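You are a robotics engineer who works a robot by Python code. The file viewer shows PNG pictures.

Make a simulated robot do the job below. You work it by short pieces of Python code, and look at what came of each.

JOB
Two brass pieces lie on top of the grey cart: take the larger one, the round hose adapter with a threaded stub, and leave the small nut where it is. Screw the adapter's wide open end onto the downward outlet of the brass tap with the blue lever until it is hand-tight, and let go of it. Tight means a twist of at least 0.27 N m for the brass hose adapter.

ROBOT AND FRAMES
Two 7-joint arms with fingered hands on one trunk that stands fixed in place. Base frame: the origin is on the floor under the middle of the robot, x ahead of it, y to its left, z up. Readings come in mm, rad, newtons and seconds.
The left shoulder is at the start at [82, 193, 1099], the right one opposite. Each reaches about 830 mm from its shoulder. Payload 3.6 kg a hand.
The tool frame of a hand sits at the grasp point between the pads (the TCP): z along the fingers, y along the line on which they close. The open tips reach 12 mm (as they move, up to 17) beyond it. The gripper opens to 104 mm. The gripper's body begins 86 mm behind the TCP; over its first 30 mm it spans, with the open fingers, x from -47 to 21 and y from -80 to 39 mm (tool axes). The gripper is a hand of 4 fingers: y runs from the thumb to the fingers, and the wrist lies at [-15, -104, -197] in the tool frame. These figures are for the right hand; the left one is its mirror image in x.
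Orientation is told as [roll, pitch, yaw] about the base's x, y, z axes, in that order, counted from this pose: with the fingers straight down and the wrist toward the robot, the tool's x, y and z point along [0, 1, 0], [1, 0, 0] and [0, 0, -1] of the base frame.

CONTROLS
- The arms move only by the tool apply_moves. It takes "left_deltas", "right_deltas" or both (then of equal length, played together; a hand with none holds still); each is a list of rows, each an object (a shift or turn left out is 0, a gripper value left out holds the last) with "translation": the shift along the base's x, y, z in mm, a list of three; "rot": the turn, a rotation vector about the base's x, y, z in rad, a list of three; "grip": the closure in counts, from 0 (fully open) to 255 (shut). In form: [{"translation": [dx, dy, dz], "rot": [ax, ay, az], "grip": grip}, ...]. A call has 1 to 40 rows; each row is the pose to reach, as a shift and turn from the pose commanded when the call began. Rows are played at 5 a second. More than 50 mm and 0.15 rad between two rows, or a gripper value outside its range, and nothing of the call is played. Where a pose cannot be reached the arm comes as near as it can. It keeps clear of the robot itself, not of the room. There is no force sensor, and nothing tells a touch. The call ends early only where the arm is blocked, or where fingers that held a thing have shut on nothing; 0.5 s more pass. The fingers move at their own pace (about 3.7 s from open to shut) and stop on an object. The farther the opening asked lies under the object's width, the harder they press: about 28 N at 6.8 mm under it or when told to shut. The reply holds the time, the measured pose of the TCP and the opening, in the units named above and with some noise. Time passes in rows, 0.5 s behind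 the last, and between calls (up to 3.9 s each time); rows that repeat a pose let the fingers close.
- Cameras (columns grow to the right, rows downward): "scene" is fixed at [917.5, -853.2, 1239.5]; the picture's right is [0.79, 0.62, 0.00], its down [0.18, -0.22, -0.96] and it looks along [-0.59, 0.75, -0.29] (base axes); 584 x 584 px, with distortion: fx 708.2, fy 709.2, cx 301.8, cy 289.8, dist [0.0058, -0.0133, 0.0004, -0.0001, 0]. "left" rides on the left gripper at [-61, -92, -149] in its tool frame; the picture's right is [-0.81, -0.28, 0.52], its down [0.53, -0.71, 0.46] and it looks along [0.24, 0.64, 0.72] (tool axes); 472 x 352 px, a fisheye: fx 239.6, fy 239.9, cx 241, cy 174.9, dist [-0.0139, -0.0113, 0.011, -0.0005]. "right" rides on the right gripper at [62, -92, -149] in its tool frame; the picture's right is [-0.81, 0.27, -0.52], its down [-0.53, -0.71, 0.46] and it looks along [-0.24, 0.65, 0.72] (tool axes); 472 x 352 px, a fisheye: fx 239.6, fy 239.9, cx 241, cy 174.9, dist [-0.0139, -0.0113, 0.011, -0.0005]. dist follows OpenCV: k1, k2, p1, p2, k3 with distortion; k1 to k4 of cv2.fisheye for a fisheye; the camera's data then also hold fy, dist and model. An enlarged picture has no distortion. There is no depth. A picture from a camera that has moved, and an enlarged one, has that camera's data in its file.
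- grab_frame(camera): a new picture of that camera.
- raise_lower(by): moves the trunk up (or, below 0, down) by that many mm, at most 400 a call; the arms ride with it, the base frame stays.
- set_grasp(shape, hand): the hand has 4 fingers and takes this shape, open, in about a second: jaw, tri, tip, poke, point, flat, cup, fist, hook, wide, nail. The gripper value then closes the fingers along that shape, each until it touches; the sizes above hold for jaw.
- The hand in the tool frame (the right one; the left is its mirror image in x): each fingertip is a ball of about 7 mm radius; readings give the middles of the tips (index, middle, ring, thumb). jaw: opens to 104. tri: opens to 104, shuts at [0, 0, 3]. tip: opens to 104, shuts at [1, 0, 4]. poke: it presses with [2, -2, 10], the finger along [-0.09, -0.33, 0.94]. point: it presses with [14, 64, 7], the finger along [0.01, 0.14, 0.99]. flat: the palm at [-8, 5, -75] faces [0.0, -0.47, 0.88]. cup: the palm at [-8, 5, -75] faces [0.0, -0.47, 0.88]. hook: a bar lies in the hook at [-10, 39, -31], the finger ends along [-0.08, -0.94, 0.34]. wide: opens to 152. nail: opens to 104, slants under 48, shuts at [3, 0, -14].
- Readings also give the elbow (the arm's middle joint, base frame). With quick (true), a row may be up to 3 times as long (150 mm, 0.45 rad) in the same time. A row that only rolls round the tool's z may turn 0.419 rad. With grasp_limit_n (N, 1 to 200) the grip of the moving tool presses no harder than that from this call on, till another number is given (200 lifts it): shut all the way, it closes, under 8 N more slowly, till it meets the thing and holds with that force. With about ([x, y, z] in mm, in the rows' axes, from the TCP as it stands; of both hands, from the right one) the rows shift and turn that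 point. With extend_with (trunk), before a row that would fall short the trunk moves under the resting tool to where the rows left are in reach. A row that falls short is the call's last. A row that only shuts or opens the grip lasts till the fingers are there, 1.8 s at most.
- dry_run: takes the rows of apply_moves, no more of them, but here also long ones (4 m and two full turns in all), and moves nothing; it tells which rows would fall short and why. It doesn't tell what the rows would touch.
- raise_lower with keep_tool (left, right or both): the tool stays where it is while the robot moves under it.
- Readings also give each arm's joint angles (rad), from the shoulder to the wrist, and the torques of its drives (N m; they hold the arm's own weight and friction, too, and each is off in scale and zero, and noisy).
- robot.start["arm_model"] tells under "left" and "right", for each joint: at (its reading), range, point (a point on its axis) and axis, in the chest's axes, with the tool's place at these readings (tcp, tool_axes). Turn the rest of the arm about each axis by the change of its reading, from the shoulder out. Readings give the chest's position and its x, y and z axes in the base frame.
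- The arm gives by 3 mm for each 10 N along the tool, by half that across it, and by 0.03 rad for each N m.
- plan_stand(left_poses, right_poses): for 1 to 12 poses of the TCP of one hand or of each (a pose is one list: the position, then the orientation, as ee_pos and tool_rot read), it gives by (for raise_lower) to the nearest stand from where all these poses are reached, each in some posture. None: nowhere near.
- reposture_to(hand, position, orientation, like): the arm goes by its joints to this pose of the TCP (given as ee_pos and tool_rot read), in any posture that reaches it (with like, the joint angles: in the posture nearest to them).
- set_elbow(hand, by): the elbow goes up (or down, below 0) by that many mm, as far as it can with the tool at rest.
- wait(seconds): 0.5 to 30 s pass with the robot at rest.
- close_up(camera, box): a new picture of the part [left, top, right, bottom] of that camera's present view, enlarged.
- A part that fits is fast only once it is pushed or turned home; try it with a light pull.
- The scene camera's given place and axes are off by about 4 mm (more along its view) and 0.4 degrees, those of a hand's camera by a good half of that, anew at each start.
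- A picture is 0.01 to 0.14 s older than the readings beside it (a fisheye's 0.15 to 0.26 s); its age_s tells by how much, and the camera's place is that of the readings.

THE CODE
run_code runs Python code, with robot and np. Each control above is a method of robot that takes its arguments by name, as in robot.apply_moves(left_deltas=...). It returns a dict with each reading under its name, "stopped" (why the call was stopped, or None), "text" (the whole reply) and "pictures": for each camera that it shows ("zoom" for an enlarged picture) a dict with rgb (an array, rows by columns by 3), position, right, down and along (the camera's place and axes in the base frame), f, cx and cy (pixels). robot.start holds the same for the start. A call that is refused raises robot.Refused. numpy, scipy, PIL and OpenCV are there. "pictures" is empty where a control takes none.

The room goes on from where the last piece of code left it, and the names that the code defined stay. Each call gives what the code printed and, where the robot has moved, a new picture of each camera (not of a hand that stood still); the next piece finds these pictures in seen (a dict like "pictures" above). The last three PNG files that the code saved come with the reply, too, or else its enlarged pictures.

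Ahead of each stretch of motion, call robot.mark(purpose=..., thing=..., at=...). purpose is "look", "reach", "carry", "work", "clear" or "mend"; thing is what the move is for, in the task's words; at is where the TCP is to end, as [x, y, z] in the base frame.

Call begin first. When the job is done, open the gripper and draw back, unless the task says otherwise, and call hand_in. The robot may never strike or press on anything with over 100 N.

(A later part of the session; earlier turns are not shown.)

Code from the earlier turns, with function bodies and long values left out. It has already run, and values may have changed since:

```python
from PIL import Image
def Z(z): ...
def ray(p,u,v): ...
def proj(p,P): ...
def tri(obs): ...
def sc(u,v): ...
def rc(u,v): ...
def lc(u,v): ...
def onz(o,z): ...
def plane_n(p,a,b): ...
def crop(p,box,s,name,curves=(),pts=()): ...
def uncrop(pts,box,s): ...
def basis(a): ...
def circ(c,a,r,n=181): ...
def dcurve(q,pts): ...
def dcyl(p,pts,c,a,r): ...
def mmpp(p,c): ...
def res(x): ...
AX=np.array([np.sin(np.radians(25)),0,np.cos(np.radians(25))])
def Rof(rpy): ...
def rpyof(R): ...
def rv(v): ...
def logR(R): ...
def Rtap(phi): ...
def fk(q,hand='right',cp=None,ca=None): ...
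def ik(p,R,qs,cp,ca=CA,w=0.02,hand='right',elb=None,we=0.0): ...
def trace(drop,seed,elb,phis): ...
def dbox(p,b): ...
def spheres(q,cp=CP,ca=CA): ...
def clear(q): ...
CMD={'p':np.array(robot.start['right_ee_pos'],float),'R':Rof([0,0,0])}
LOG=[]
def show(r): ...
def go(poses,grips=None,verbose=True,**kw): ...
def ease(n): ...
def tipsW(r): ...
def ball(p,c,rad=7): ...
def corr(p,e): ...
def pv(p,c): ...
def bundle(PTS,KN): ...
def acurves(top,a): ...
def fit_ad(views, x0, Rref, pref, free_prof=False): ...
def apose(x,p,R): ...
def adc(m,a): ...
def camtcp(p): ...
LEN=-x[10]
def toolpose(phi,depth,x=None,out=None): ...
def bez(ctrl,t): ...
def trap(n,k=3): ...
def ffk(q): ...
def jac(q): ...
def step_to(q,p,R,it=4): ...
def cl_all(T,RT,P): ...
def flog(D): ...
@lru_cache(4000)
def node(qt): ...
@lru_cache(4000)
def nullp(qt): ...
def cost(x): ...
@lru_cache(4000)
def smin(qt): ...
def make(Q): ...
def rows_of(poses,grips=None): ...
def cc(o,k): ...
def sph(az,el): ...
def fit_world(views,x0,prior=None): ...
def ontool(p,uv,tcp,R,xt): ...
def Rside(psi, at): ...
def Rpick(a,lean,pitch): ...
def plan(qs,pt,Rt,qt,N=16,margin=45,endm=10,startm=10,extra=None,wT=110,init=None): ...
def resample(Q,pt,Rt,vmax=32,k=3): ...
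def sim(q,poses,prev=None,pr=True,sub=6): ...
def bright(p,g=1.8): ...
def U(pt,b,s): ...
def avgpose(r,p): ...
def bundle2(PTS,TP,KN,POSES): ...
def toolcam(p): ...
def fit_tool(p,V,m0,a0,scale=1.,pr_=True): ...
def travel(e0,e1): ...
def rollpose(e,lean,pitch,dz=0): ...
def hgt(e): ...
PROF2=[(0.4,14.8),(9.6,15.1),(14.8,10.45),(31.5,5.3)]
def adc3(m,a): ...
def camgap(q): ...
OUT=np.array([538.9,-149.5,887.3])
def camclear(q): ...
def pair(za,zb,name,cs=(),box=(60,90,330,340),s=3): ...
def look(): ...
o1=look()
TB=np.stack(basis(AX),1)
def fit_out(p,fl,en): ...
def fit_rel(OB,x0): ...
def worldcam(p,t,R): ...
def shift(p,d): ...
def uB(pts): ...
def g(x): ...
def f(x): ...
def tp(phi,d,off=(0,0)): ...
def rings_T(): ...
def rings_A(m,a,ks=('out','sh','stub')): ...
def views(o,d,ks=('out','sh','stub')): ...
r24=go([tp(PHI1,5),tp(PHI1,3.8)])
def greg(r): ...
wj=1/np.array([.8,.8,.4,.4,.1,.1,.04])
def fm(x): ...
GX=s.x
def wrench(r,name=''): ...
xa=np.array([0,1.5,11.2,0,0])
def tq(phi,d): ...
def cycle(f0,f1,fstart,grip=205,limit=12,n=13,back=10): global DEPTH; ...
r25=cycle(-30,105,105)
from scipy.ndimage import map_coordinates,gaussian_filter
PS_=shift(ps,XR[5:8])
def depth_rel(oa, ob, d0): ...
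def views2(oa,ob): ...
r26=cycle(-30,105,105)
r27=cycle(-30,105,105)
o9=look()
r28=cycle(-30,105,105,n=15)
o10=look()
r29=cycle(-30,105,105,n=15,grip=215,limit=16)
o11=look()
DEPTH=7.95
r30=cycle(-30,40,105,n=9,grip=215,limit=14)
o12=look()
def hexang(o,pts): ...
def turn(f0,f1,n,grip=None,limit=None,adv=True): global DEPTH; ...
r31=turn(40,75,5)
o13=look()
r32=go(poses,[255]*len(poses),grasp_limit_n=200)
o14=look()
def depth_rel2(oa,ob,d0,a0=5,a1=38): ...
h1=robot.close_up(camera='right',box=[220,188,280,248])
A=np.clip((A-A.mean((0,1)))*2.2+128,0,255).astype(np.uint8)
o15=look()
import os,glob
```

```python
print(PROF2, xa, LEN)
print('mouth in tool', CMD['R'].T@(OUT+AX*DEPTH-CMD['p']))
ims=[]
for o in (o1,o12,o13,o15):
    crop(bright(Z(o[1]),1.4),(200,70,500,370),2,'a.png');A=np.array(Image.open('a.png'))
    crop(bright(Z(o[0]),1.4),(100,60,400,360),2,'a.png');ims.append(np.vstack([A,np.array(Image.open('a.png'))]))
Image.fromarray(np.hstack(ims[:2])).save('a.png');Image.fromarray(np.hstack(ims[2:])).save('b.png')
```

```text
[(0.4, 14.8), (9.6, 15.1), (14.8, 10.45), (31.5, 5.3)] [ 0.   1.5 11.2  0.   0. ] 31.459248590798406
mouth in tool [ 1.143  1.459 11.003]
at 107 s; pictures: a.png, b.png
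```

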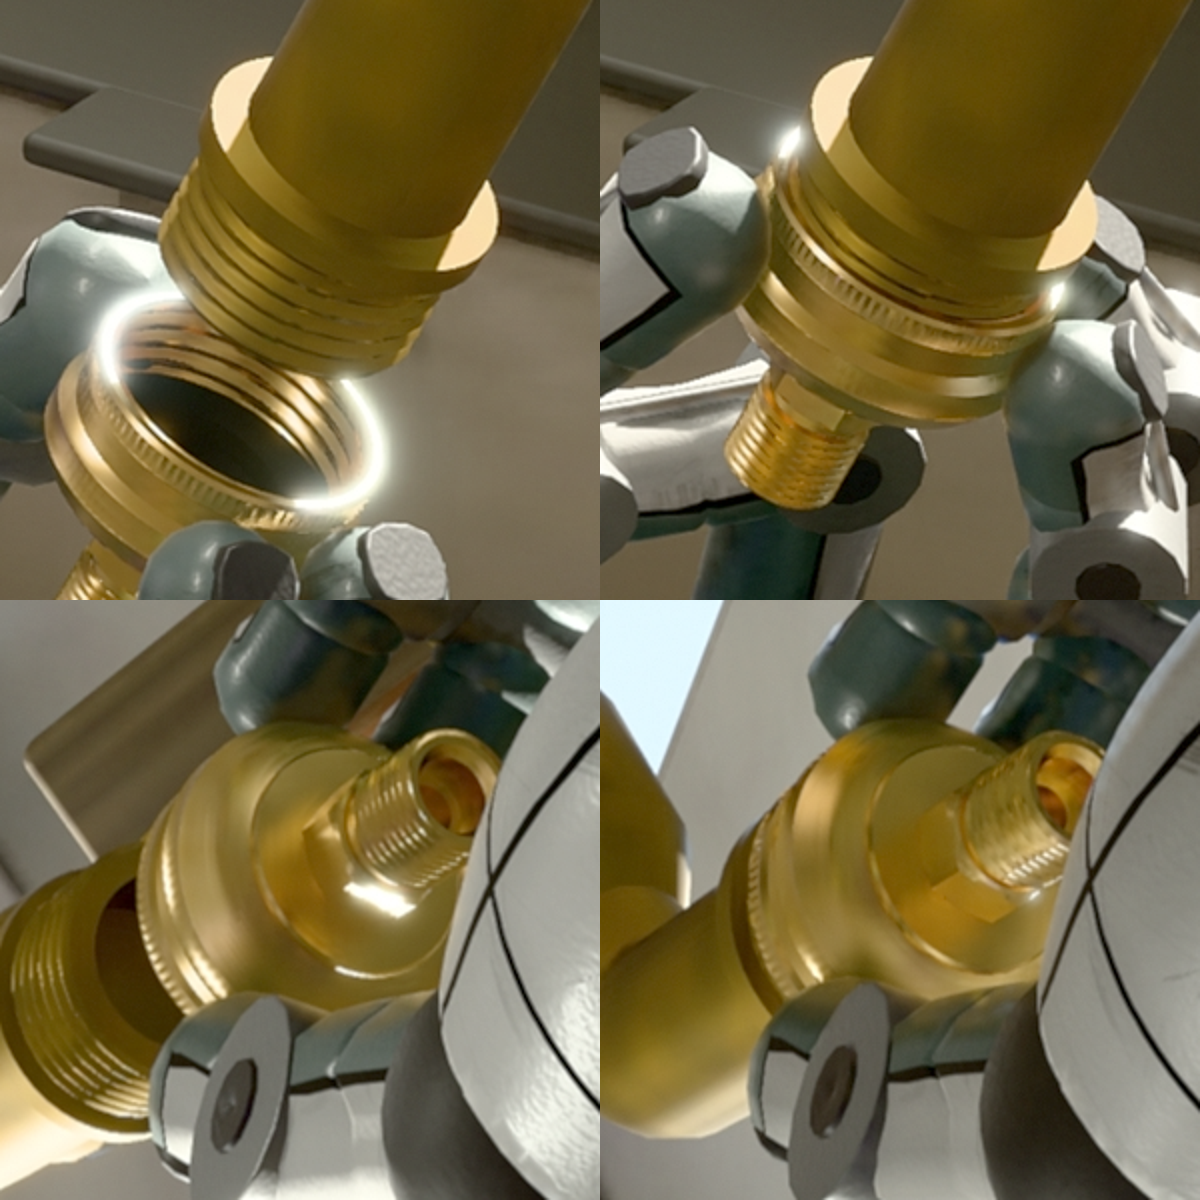

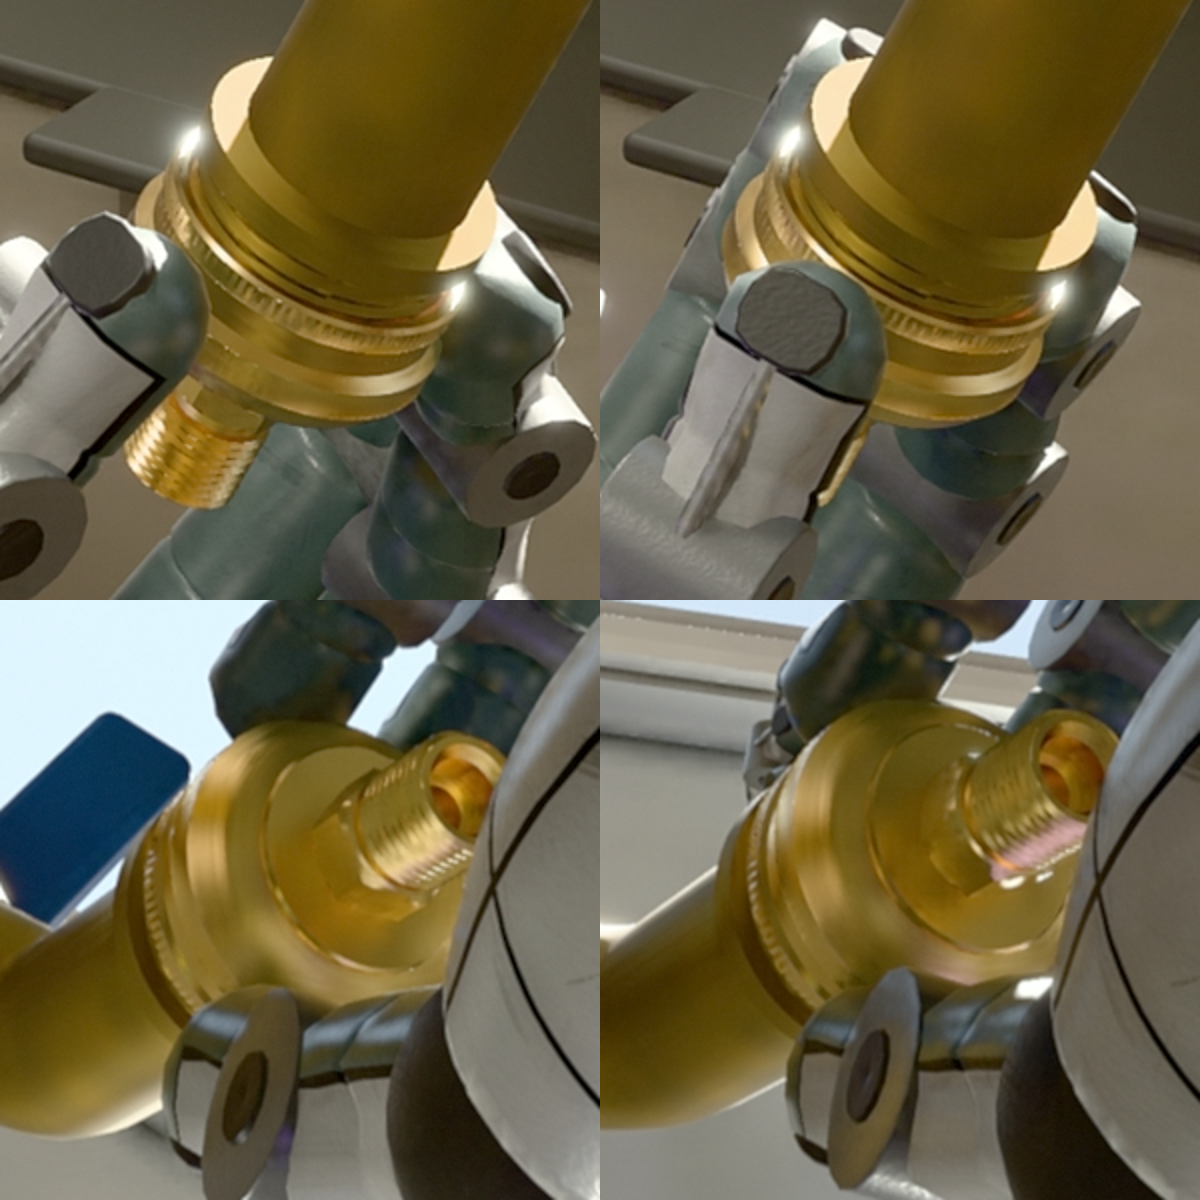

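```python
print(o15[0].keys()); print(o15[0]['text'][:600])
g_=robot.grab_frame(camera='scene'); print(g_.keys()); print(g_['text'][:600])
print(GX.round(3), wj)
J=jac(np.array(r32['right_joint angles']))[0];M=J.T@np.block([[TB,np.zeros((3,3))],[np.zeros((3,3)),TB]]);print(M.round(3))
for c,r in LOG[-12:]:
    Rm=Rof(r['right_tool_rot']) if Rof.__code__.co_argcount==1 else Rof(*r['right_tool_rot'])
    print(r['time'],(TB.T@logR(Rm@c['R'].T)).round(4),end=' ');wrench(r)
```

```text
dict_keys(['stopped', 'text', '4.34 times; it has an f, cx and cy of its own', 'pictures'])
4.34 times; it has an f, cx and cy of its own
dict_keys(['stopped', 'text', 'taken', 'pictures'])
taken
[ 0.054  0.81   1.008  1.948  2.435 -4.522 16.604 -0.039 -1.13   0.301  0.003 -0.274 -0.045 -0.029  0.01  -0.132  0.09  -0.002  0.01   0.027 -0.021  0.002] [ 1.25  1.25  2.5   2.5  10.   10.   25.  ]
[[-0.002 -0.     0.503 -0.    -1.    -0.   ]
 [ 0.036 -0.453 -0.017 -0.431  0.    -0.903]
 [ 0.013 -0.182  0.31   0.75  -0.556 -0.358]
 [-0.194  0.196  0.101  0.334 -0.149  0.931]
 [ 0.103 -0.171  0.098  0.886  0.387 -0.256]
 [ 0.193  0.098 -0.04  -0.461  0.672 -0.579]
 [ 0.031  0.021 -0.009 -0.154  0.583  0.798]]
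55.1 [-0.    -0.001  0.003]  resid [ 0.92 -0.26  0.49  0.5   0.03  0.01 -0.04] force on tap [ 0.8 -0.4  1.9] twist -0.041
55.9 [ 0.    -0.002  0.004]  resid [ 0.65  0.36  0.35  0.73 -0.1  -0.15 -0.05] force on tap [-0.3 -0.4  1.5] twist -0.057
59.7 [-0.009  0.    -0.001]  resid [-1.26  0.72  0.28 -0.97  0.4  -0.8  -0.03] force on tap [-1.6 -4.5 -1.8] twist 0.139
60.4 [-0.005 -0.002  0.   ]  resid [-4.36  1.17 -1.65 -0.78 -0.47 -0.29 -0.05] force on tap [-1.9 -2.6 -7.3] twist -0.015
67.8 [-0.005  0.002  0.001]  resid [-1.85 -0.55 -0.98 -0.06 -0.61 -0.69  0.01] force on tap [-3.4 -0.8 -3.6] twist 0.137
74.9 [-0.001  0.004  0.001]  resid [-2.75 -0.06 -1.43 -0.48 -0.66 -0.5   0.02] force on tap [-2.7 -1.2 -5.5] twist 0.108
82.2 [ 0.     0.002 -0.001]  resid [-1.36 -0.72 -0.84 -0.27 -0.3  -0.07  0.04] force on tap [-0.6 -0.  -2.6] twist 0.053
90.1 [-0.006 -0.002 -0.003]  resid [-2.14 -0.9  -0.02  0.32 -0.19 -0.22 -0.04] force on tap [-1.4  0.  -1.4] twist -0.011
98.0 [-0.001  0.003 -0.   ]  resid [-3.61 -0.48 -1.89  0.27 -1.23 -0.6  -0.01] force on tap [-4.5  0.5 -6.4] twist 0.074
104.1 [-0.     0.005  0.003]  resid [ 0.04 -1.42 -1.42  0.86 -0.79 -0.09 -0.03] force on tap [-3.4  2.1 -1.4] twist 0.146
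105.4 [-0.001  0.003 -0.002]  resid [-0.65 -1.82 -0.55  1.03 -0.62 -0.34  0.06] force on tap [-2.5  1.8 -0.5] twist 0.171
107.2 [-0.    -0.001 -0.005]  resid [-3.96 -1.96 -2.79  0.03 -1.5  -0.31  0.26] force on tap [-3.   1.8 -7.9] twist 0.318
at 107 s; pictures: none, as the robot has not moved
```

```python
LOW=2.0
poses=[(CMD['p'].copy(),CMD['R'].copy())];gr=[156]
for t in trap(5,1): poses.append(tq(105+(50-105)*t,DEPTH-LOW*t));gr.append(156)
gr[-1]=168;poses.append(poses[-1]);gr.append(255)
d=robot.dry_run(right_deltas=rows_of(poses,gr));print(d['text'])
if 'every row' in d['text']:
    robot.mark(purpose='work',thing='brass hose adapter',at=[float(v) for v in poses[-1][0]])
    r33=go(poses,gr,grasp_limit_n=200);wrench(r33)
    print(np.round(TB.T@(np.array(r33['right_ee_pos'])-CMD['p']),1), r33['right_fingertips'])
    o16=look();print(depth_rel2(o13,o15,DEPTH),depth_rel2(o13,o16,DEPTH));views2(o15,o16)
```

```text
every row is in reach
right fingertips at the last pose, as now bent (base frame): [[554.0, -146.0, 880.0], [540.0, -131.0, 887.0], [488.0, -139.0, 834.0], [524.0, -163.0, 892.0]]
t 110.9 stopped None
  right_ee_pos [535.0, -151.9, 883.4]
  right_tool_rot [-2.798, 0.276, 0.924]
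  right_opening 25.3
  right_fingertips [[9.8, 17.9, 4.1], [-9.2, 19.8, 2.7], [-24.6, -7.5, -61.4], [0.7, -17.9, 1.7]]
  right_joint angles [0.99, 0.764, -1.159, 1.553, -2.178, -1.054, 0.185]
  right_joint torques [7.66, 4.92, 5.4, 5.35, -0.61, -1.15, -0.09]
  right_elbow [191.8, -387.5, 879.8]
  chest position [64.9, -0.4, 1109.5]
 resid [-0.34 -0.88 -0.19  0.41 -0.28 -0.09 -0.07] force on tap [-1.2  0.9 -0.1] twist -0.03
[ 0.3 -0.4 -1.2] [[9.8, 17.9, 4.1], [-9.2, 19.8, 2.7], [-24.6, -7.5, -61.4], [0.7, -17.9, 1.7]]
(0.04, 0.99) (0.06, 1.0)
at 111 s; pictures: scene, right, a.png
```

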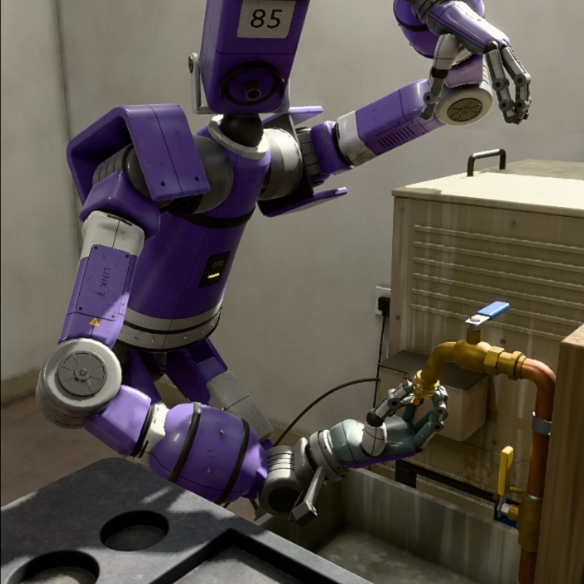

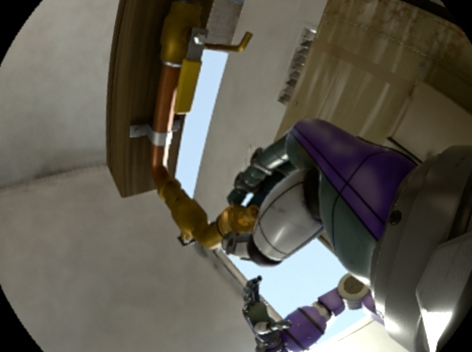

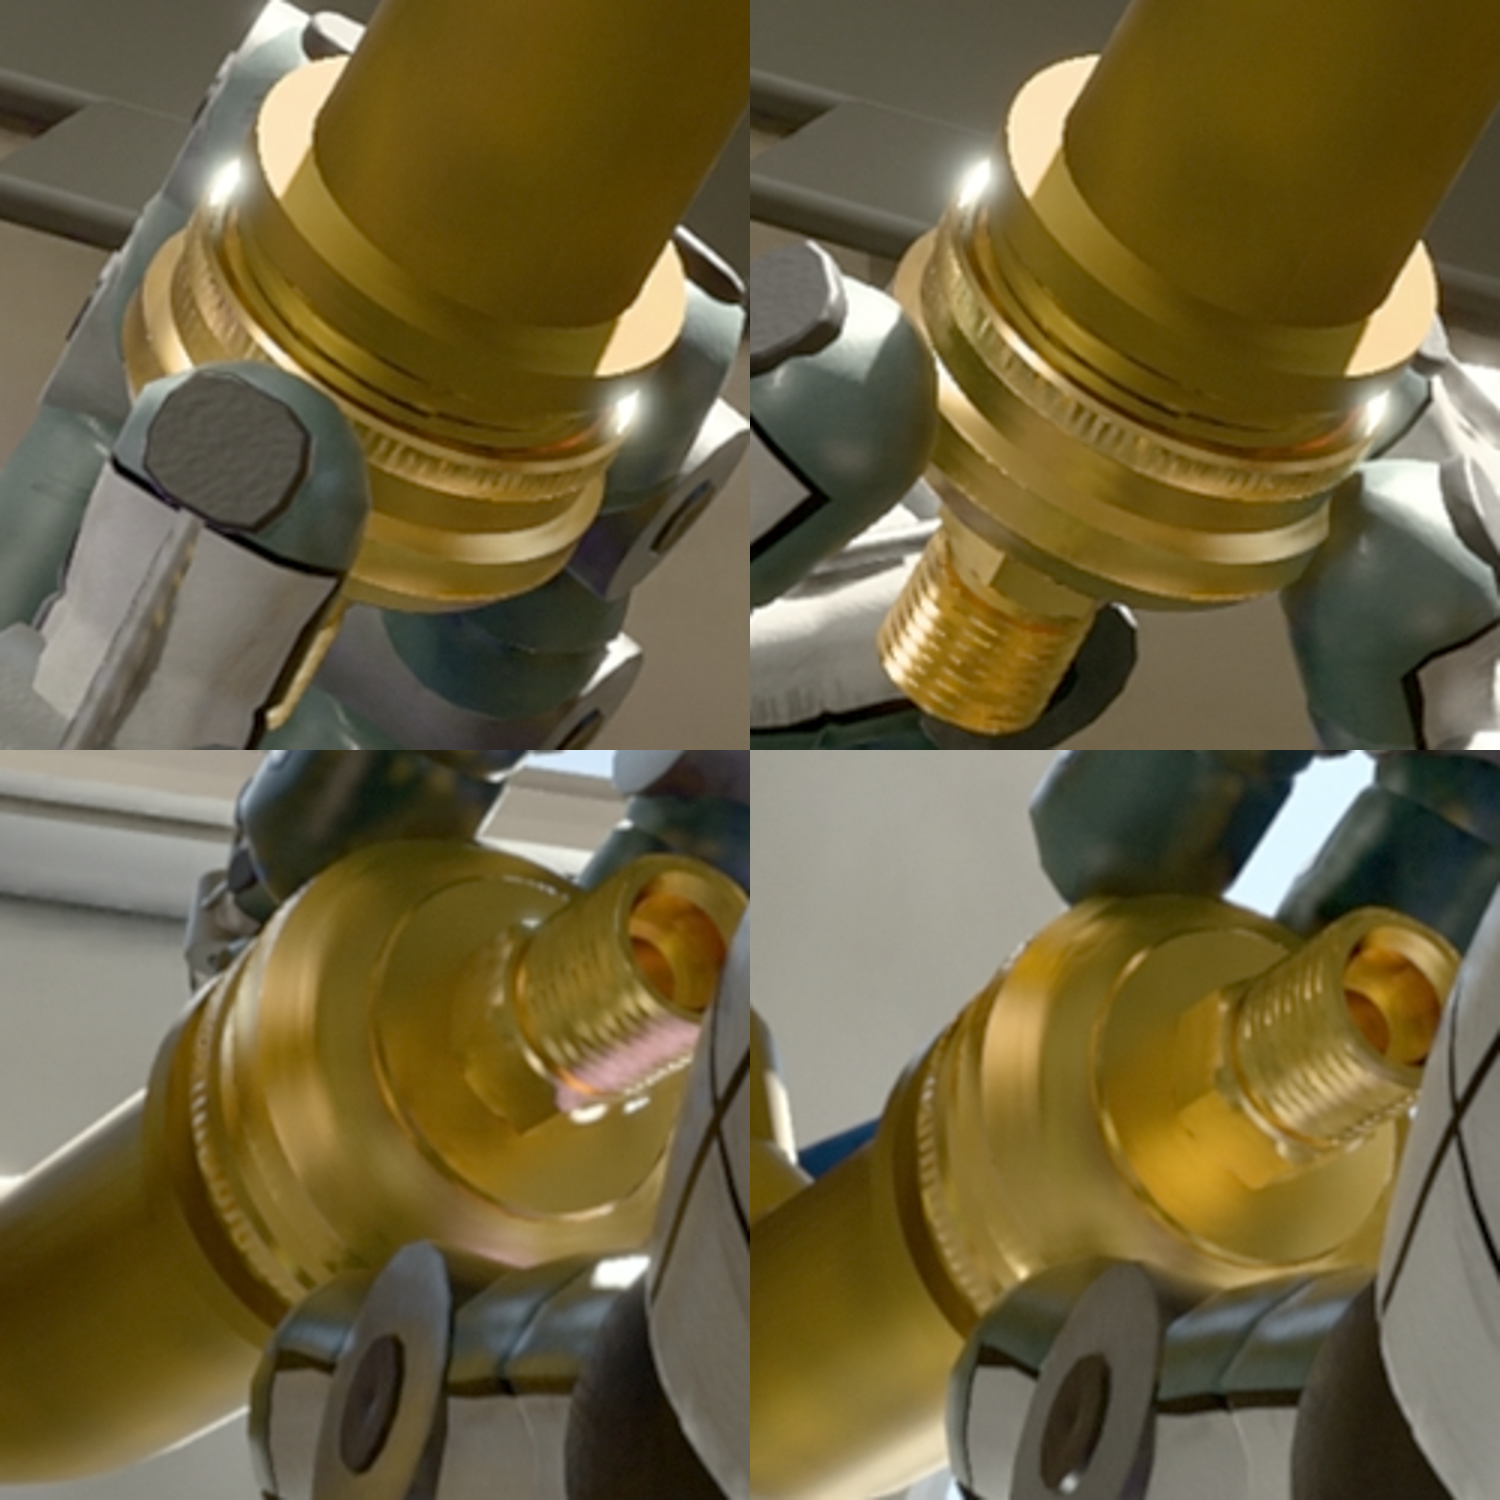

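```python
poses=[tq(50+40*t,DEPTH-LOW+0.7*t) for t in trap(7,1)]
robot.mark(purpose='work',thing='brass hose adapter',at=[float(v) for v in poses[-1][0]])
r34=go(poses,[255]*7);wrench(r34)
def dev(r):
    Rm=Rof(r['right_tool_rot']) if Rof.__code__.co_argcount==1 else Rof(*r['right_tool_rot'])
    print(np.round(TB.T@(np.array(r['right_ee_pos'])-CMD['p']),1),(TB.T@logR(Rm@CMD['R'].T)).round(4))
dev(r34)
o17=look();print(depth_rel2(o16,o17,DEPTH),depth_rel2(o13,o17,DEPTH));views2(o16,o17)
```

```text
t 112.8 stopped None
  right_ee_pos [536.9, -151.9, 876.5]
  right_tool_rot [-2.697, 0.013, 1.568]
  right_opening 16.3
  right_fingertips [[9.8, 11.6, 2.6], [-6.6, 19.4, 4.3], [-25.3, -3.8, -65.7], [-9.5, -10.2, -0.1]]
  right_joint angles [1.199, 0.674, -1.363, 1.169, -2.454, -1.484, 1.018]
  right_joint torques [15.42, 2.52, 10.12, 9.73, -0.34, -4.67, -0.26]
  right_elbow [240.7, -365.9, 889.7]
  chest position [66.5, -0.5, 1109.6]
 resid [ 6.4  -2.86  5.01  6.65 -0.57 -3.86 -0.26] force on tap [-14.4   2.   16.4] twist 0.44
[ 3.9 -0.5 -7. ] [-0.011  0.008 -0.008]
(0.02, 1.0) (0.06, 1.0)
at 113 s; pictures: scene, right, a.png
```

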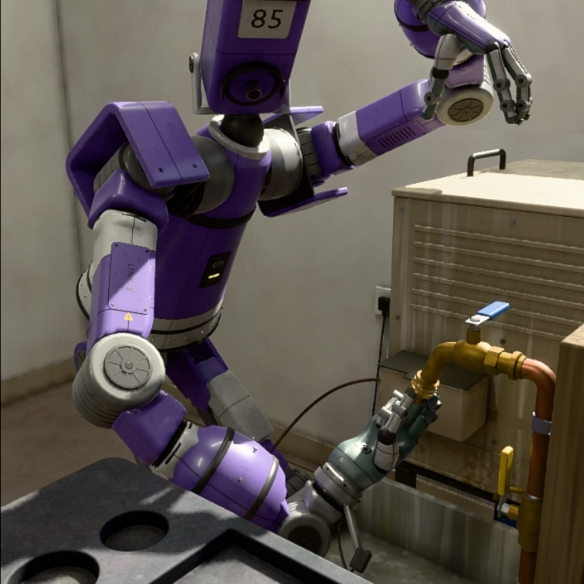

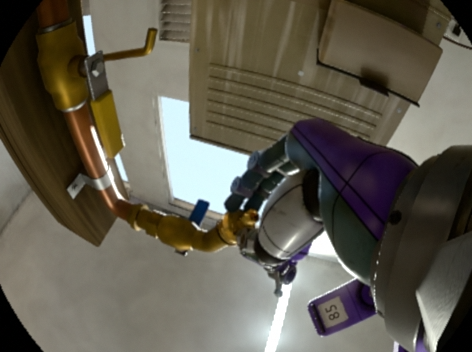

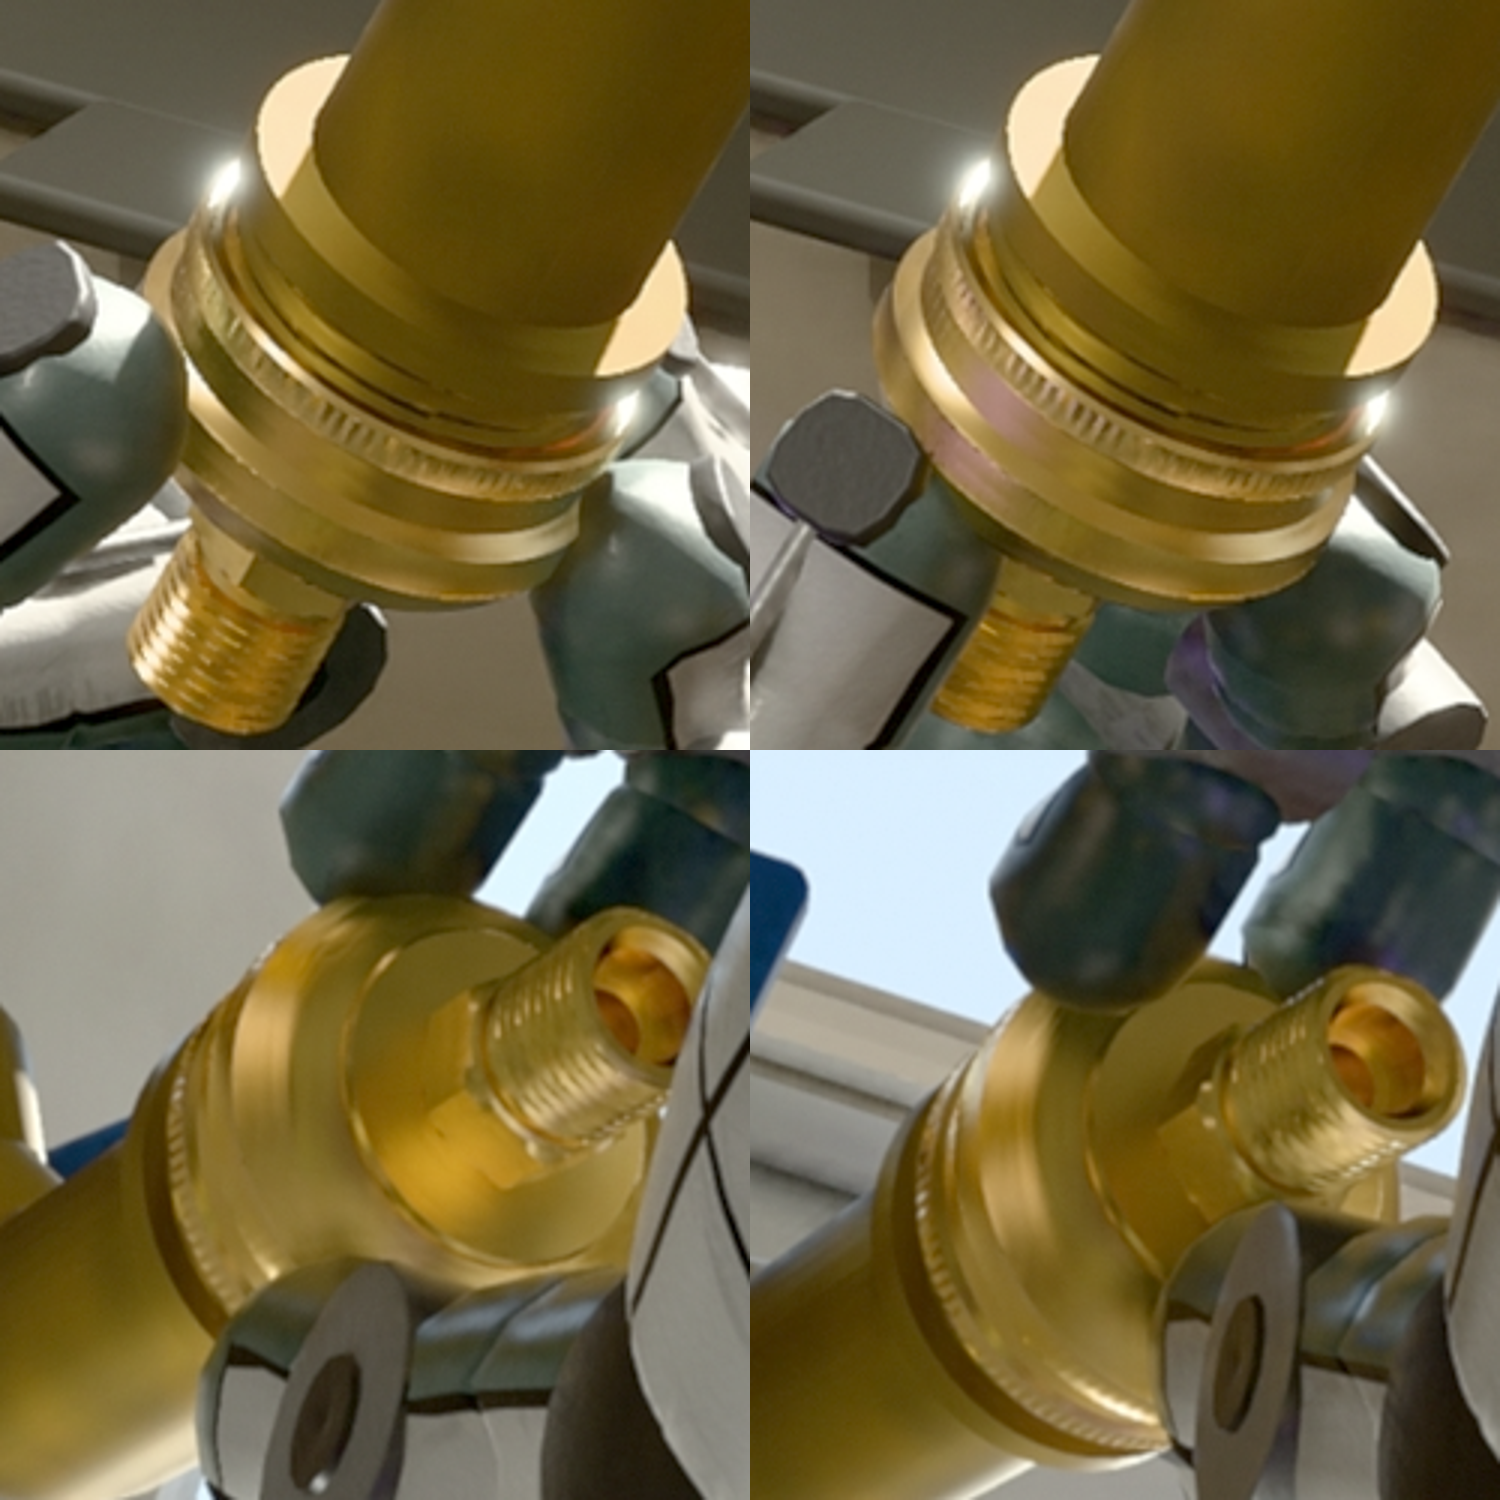

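```python
def knurl(o,h0=1.5,h1=3.2):
    I=Z(o[1])['rgb'].astype(float).mean(2)
    v=PS_['position']-OUT;v-=AX*(v@AX);v/=np.linalg.norm(v);an=np.arange(-50,50,.2)
    out=[]
    for h in np.arange(-1,12,.1):
        P=np.array([OUT+AX*(DEPTH-h)+rv(AX*np.radians(a))@v*14.8 for a in an]);q=proj(PS_,P)
        out.append(map_coordinates(I,[q[:,1],q[:,0]],order=3))
    return np.array(out)
K=[knurl(o) for o in (o12,o13,o15,o16,o17)]
im=np.vstack([np.clip(128+6*(k_-gaussian_filter(k_,(1,12)))[:70],0,255) for k_ in K]).astype('uint8')
Image.fromarray(im).resize((1500,1050),Image.BICUBIC).save('b.png')
RW=[r34]
for i in range(3):
    r=robot.wait(seconds=0.5);RW.append(r);print(r['time'],r['right_joint torques'],r['right_opening']);wrench(r);dev(r)
```

```text
113.3 [15.15, 2.17, 10.02, 9.61, -0.37, -4.67, -0.3] 16.5
 resid [ 6.09 -3.16  4.92  6.52 -0.6  -3.87 -0.3 ] force on tap [-14.6   1.9  16. ] twist 0.398
[ 4.  -0.5 -7. ] [-0.008  0.006 -0.006]
113.8 [15.08, 2.54, 10.0, 9.73, -0.37, -4.64, -0.27] 16.5
 resid [ 6.01 -2.82  4.9   6.64 -0.6  -3.84 -0.27] force on tap [-14.5   2.   15.9] twist 0.422
[ 4.  -0.4 -7. ] [-0.008  0.006 -0.006]
114.3 [15.08, 2.57, 9.95, 9.62, -0.38, -4.65, -0.27] 16.5
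 resid [ 6.01 -2.79  4.85  6.53 -0.61 -3.85 -0.27] force on tap [-14.5   1.8  15.7] twist 0.427
[ 4.  -0.4 -7. ] [-0.008  0.006 -0.006]
at 114 s; pictures: scene, b.png
```

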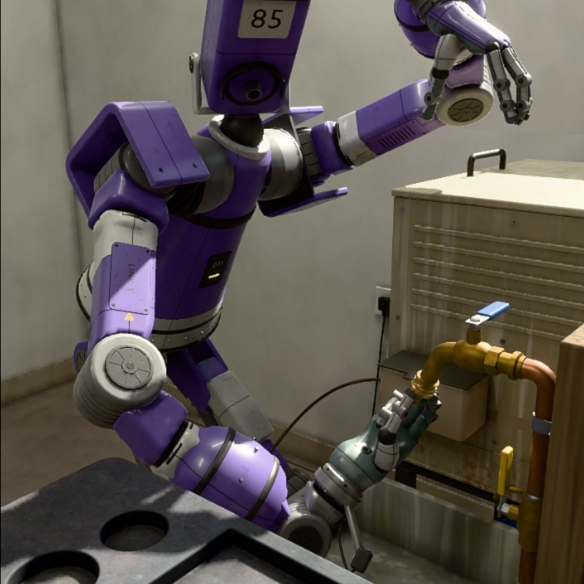

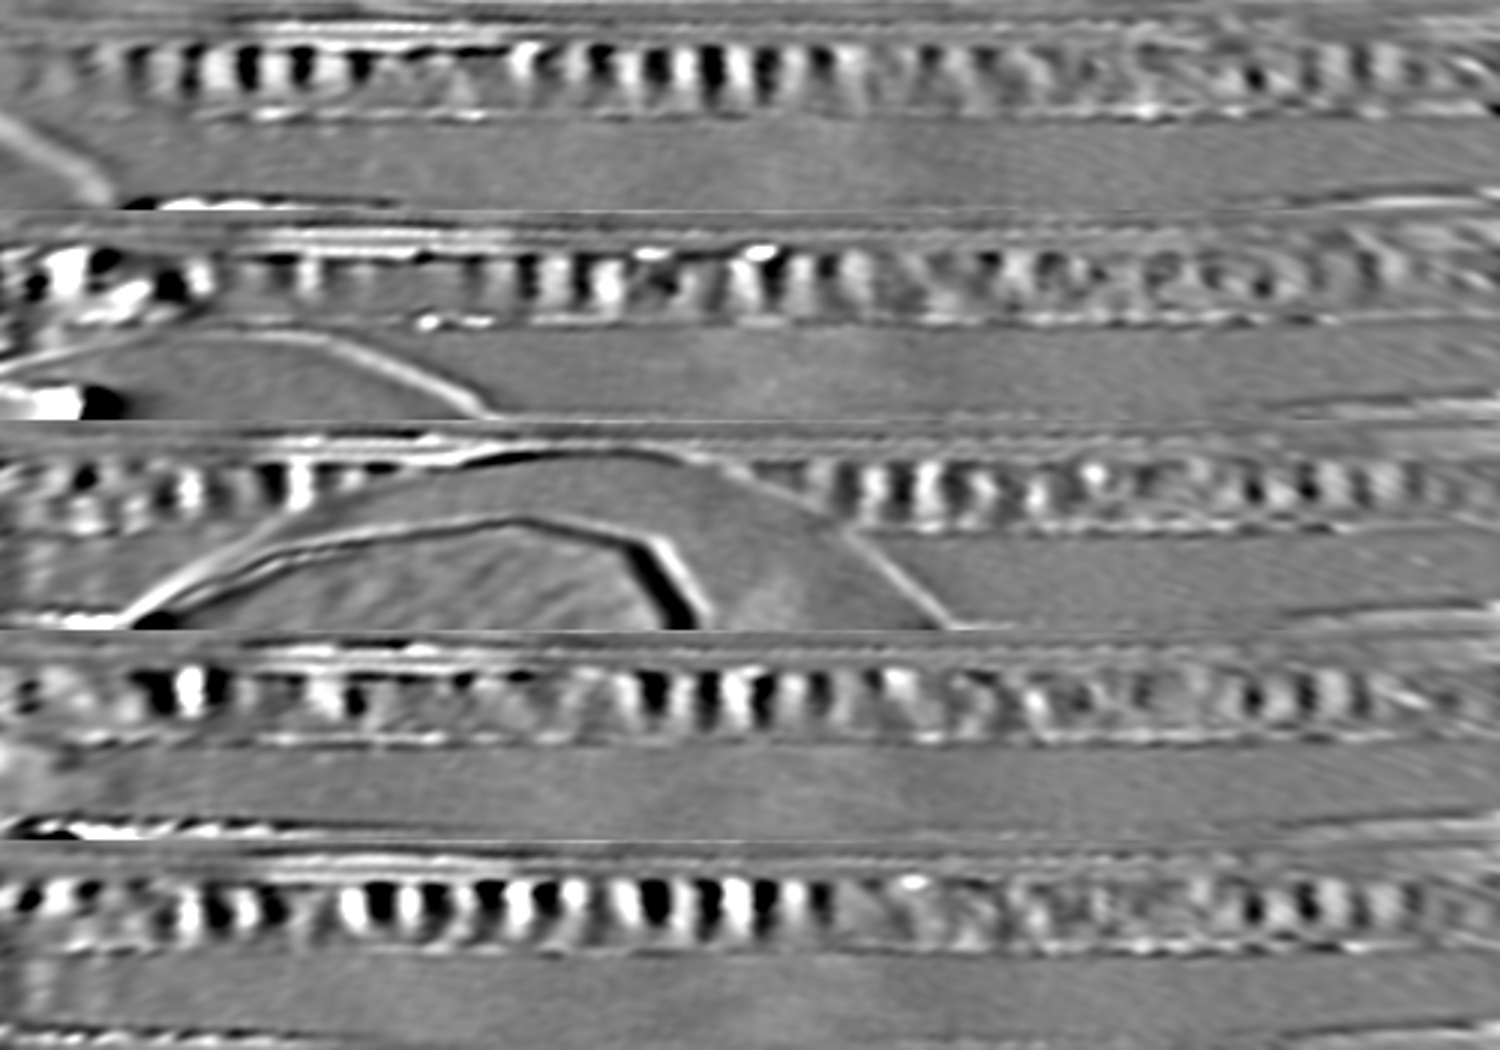

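```python
ims=[]
for o in (o11,o12,o13,o15,o16,o17):
    crop(bright(Z(o[1]),1.5),(245,215,365,335),4,'a.png');ims.append(np.array(Image.open('a.png')))
Image.fromarray(np.vstack([np.hstack(ims[:3]),np.hstack(ims[3:])])).save('a.png')
print([depth_rel2(o12,o,DEPTH) for o in (o11,o13,o15,o16,o17)])
def wr2(r,sm=.15,sf=15):
    res_=(np.array(r['right_joint torques'])-GX[8:15])/(1+GX[15:22])-greg(r)@GX[:8]
    J=jac(np.array(r['right_joint angles']))[0];M=J.T@np.block([[TB,np.zeros((3,3))],[np.zeros((3,3)),TB]])
    c=TB.T@(OUT+AX*(DEPTH-10)-np.array(r['right_ee_pos']))/1000
    S_=np.eye(6);S_[3:,:3]=np.array([[0,-c[2],c[1]],[c[2],0,-c[0]],[-c[1],c[0],0]]);M=M@S_
    Aw=np.vstack([M*wj[:,None],np.diag([1/sf]*3+[1/sm]*2+[.5])]);x=np.linalg.lstsq(Aw,np.r_[res_*wj,np.zeros(6)],rcond=None)[0]
    C_=np.linalg.inv(Aw.T@Aw);print(r['time'],(c*1000).round(1),x.round(2),np.sqrt(np.diag(C_)).round(2),((M@x-res_)*wj).round(1))
for r in (r24,r25,r26,r27,r28,r29,r30,r31,r32,r33,*RW): wr2(r)
print()
for r in (r32,r34): wr2(r,.05);wr2(r,.4)
```

```text
[(-0.4, 0.97), (0.12, 1.0), (0.16, 0.99), (0.16, 0.99), (0.18, 0.99)]
60.4 [-0.3  3.   2.4] [-1.93 -2.69 -7.33  0.02  0.01 -0.02] [0.84 0.79 1.02 0.13 0.15 0.1 ] [ 0.8  0.2 -0.6 -0.2  0.  -0.  -0. ]
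67.8 [0.2 1.5 3.9] [-3.26 -0.85 -3.67  0.01 -0.03  0.14] [0.84 0.78 1.04 0.13 0.15 0.09] [ 0.   0.9 -0.2  0.8  0.1  0.1  0. ]
74.9 [0.3 2.7 3.1] [-2.61 -1.29 -5.49 -0.01 -0.03  0.11] [0.84 0.78 1.03 0.13 0.15 0.09] [ 0.   0.7 -0.3  0.7  0.1  0.1 -0. ]
82.2 [0.3 2.4 2.8] [-0.56 -0.02 -2.65  0.03 -0.01  0.06] [0.84 0.78 1.03 0.13 0.15 0.09] [ 0.   0.9  0.1  0.4 -0.1  0.1  0. ]
90.1 [0.1 1.1 1.1] [-1.39  0.11 -1.45  0.1   0.02 -0.01] [0.85 0.78 1.03 0.13 0.15 0.09] [ 1.7  1.  -1.  -0.4 -0.2 -0.   0. ]
98.0 [-0.3  1.9 -1.7] [-4.5   0.47 -6.39 -0.01 -0.01  0.06] [0.86 0.78 1.03 0.13 0.15 0.09] [ 0.5  0.2 -0.7  0.3  0.2 -0.  -0. ]
104.1 [ 2.   1.5 -0. ] [-3.41  2.14 -1.44  0.01 -0.04  0.14] [0.92 0.79 0.98 0.13 0.14 0.09] [-0.9  0.6  0.5  0.8  0.1  0.2 -0. ]
105.4 [1.3 1.5 0.2] [-2.49  1.81 -0.49  0.06 -0.    0.16] [0.83 0.8  0.96 0.13 0.14 0.09] [ 0.5  1.  -0.1  0.1 -0.2  0.1  0. ]
107.2 [ 1.   2.6 -2.3] [-3.03  1.78 -7.88  0.   -0.04  0.31] [0.86 0.79 1.02 0.13 0.15 0.1 ] [ 0.   1.1 -0.3  1.   0.1  0.2 -0. ]
110.9 [1.9 2.4 3.8] [-1.22  0.88 -0.15  0.03 -0.   -0.04] [0.87 0.79 0.97 0.13 0.14 0.09] [ 0.3  0.7 -0.2  0.1 -0.   0.1  0. ]
112.8 [-2.8  2.4  9.2] [-14.05   2.19  16.27   0.17   0.08   0.44] [0.79 0.78 0.99 0.13 0.15 0.09] [ 2.1  0.7 -0.4 -1.8 -0.6 -0.1  0.1]
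113.3 [-2.8  2.4  9.2] [-14.26   2.13  15.85   0.19   0.07   0.4 ] [0.79 0.78 0.99 0.13 0.15 0.09] [ 2.3  1.1 -0.5 -1.6 -0.7 -0.1  0.1]
113.8 [-2.8  2.3  9.2] [-14.16   2.13  15.83   0.18   0.08   0.43] [0.79 0.78 0.99 0.13 0.15 0.09] [ 2.3  0.7 -0.5 -1.9 -0.7 -0.1  0.1]
114.3 [-2.8  2.3  9.2] [-14.18   1.99  15.63   0.17   0.08   0.43] [0.79 0.78 0.99 0.13 0.15 0.09] [ 2.2  0.7 -0.5 -1.7 -0.6 -0.1  0.1]

107.2 [ 1.   2.6 -2.3] [-3.19  1.79 -7.84  0.   -0.    0.29] [0.5  0.69 0.97 0.05 0.05 0.06] [ 0.   1.1 -0.3  1.   0.1  0.2 -0. ]
107.2 [ 1.   2.6 -2.3] [-2.11  1.85 -8.16  0.04 -0.21  0.41] [1.85 0.96 1.21 0.23 0.35 0.21] [ 0.1  1.  -0.3  0.9  0.1  0.2 -0. ]
112.8 [-2.8  2.4  9.2] [-13.75   1.7   16.49   0.02   0.01   0.49] [0.47 0.67 0.95 0.05 0.05 0.06] [ 2.4  1.  -0.2 -2.1 -0.9 -0.1  0.1]
112.8 [-2.8  2.4  9.2] [-14.9    3.18  15.9    0.46   0.26   0.32] [1.67 0.98 1.15 0.24 0.35 0.19] [ 1.7  0.1 -0.9 -1.  -0.1 -0.1  0. ]
at 114 s; pictures: a.png
```

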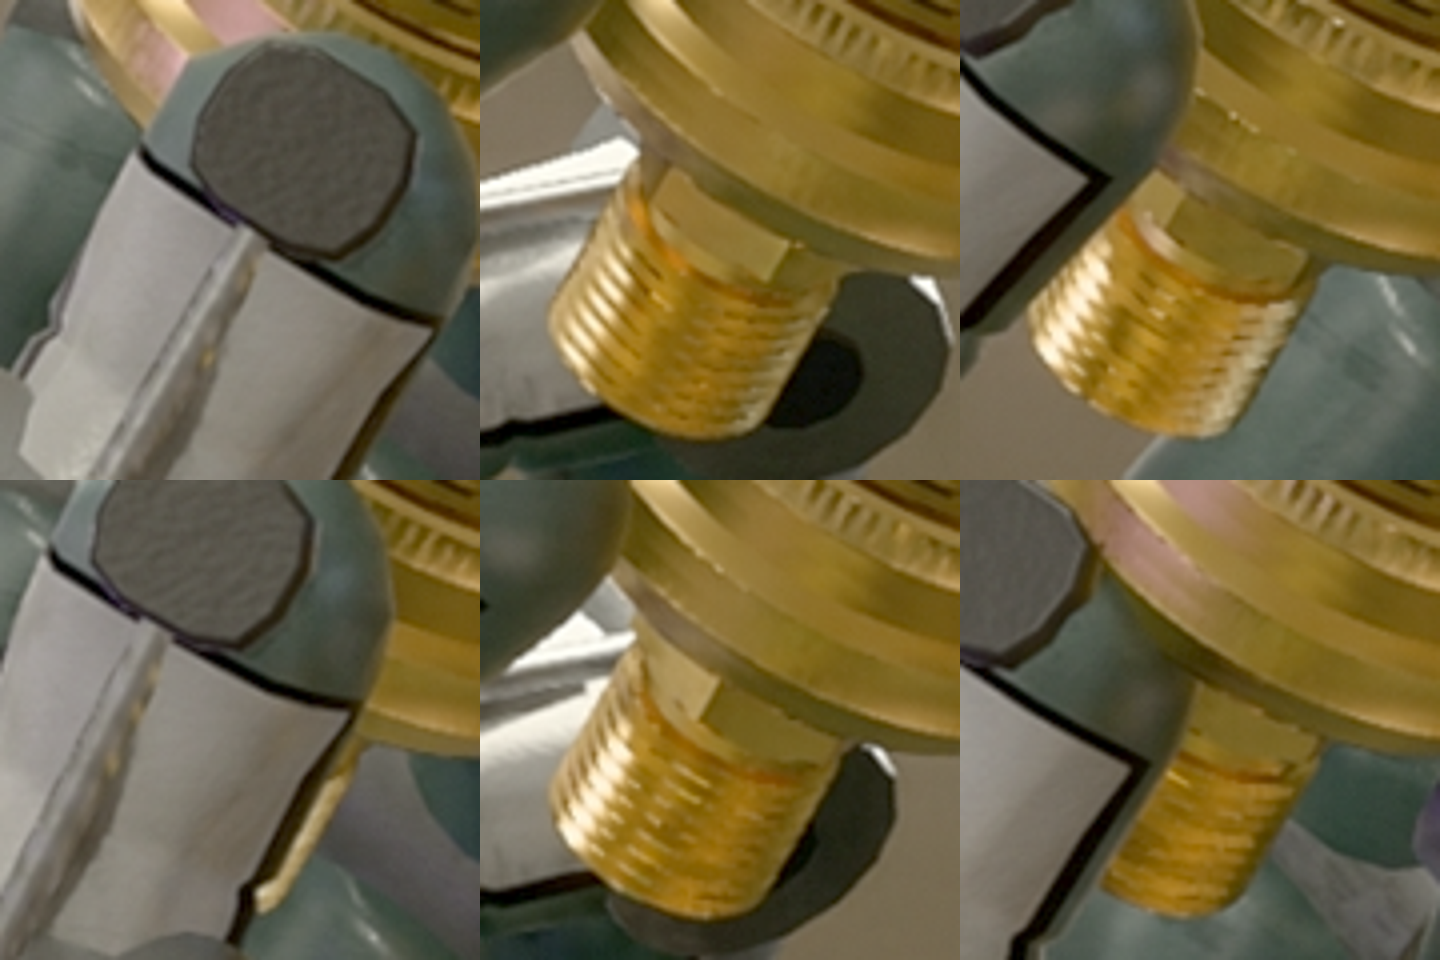

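```python
robot.mark(purpose='work',thing='brass hose adapter',at=[float(v) for v in CMD['p']])
r35=go([(CMD['p'].copy(),CMD['R'].copy())],[152]);wrench(r35);dev(r35);wr2(r35)
dt=np.mean([r['right_joint torques'] for r in RW],0)-np.array(r35['right_joint torques']);print('dtau',dt.round(2))
print('dq',np.mean([r['right_joint angles'] for r in RW],0)-np.array(r35['right_joint angles']))
def wdiff(dt,r,sm=.15,sf=15,scale=True,h=10):
    res_=dt/(1+GX[15:22]*scale)
    J=jac(np.array(r['right_joint angles']))[0];M=J.T@np.block([[TB,np.zeros((3,3))],[np.zeros((3,3)),TB]])
    c=TB.T@(OUT+AX*(DEPTH-h)-np.array(r['right_ee_pos']))/1000
    S_=np.eye(6);S_[3:,:3]=np.array([[0,-c[2],c[1]],[c[2],0,-c[0]],[-c[1],c[0],0]]);M=M@S_
    Aw=np.vstack([M*wj[:,None],np.diag([1/sf]*3+[1/sm]*2+[.5])]);x=np.linalg.lstsq(Aw,np.r_[res_*wj,np.zeros(6)],rcond=None)[0]
    print(x.round(2),((M@x-res_)).round(2));return x
wdiff(dt,r34,h=13);wdiff(dt,r34,scale=False,h=13)
```

```text
t 115.5 stopped None
  right_ee_pos [535.7, -151.8, 884.4]
  right_tool_rot [-2.705, 0.001, 1.571]
  right_opening 43.4
  right_fingertips [[9.3, 26.9, 4.3], [-9.4, 27.7, 4.1], [-25.2, -6.6, -56.7], [1.3, -30.1, 3.3]]
  right_joint angles [1.203, 0.681, -1.358, 1.189, -2.449, -1.482, 1.019]
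  right_joint torques [8.91, 5.68, 5.34, 3.51, 0.36, -0.82, -0.04]
  right_elbow [240.8, -367.1, 890.4]
  chest position [64.4, 0.3, 1110.0]
 resid [-1.13  0.05  0.14  0.43  0.11  0.06 -0.04] force on tap [ 0.   0.  -0.1] twist -0.075
[-0.5 -0.4 -0.4] [-0.001  0.    -0.   ]
115.5 [1.7 2.3 2.6] [-0.07  0.09 -0.08  0.08  0.06 -0.09] [0.81 0.79 0.98 0.13 0.15 0.09] [ 1.3 -0.1 -0.3 -1.2 -0.3 -0.1  0. ]
dtau [ 6.27 -3.23  4.68  6.16 -0.72 -3.84 -0.24]
dq [-0.004 -0.008 -0.005 -0.021 -0.005 -0.004 -0.   ]
[-14.29   1.97  15.79   0.1    0.02   0.49] [ 0.66  0.75 -0.03 -0.18 -0.04  0.01  0.  ]
[-14.19   2.16  15.26   0.14   0.04   0.47] [ 1.33  0.95 -0.21 -0.31 -0.04  0.    0.  ]
at 115 s; pictures: scene, right
```

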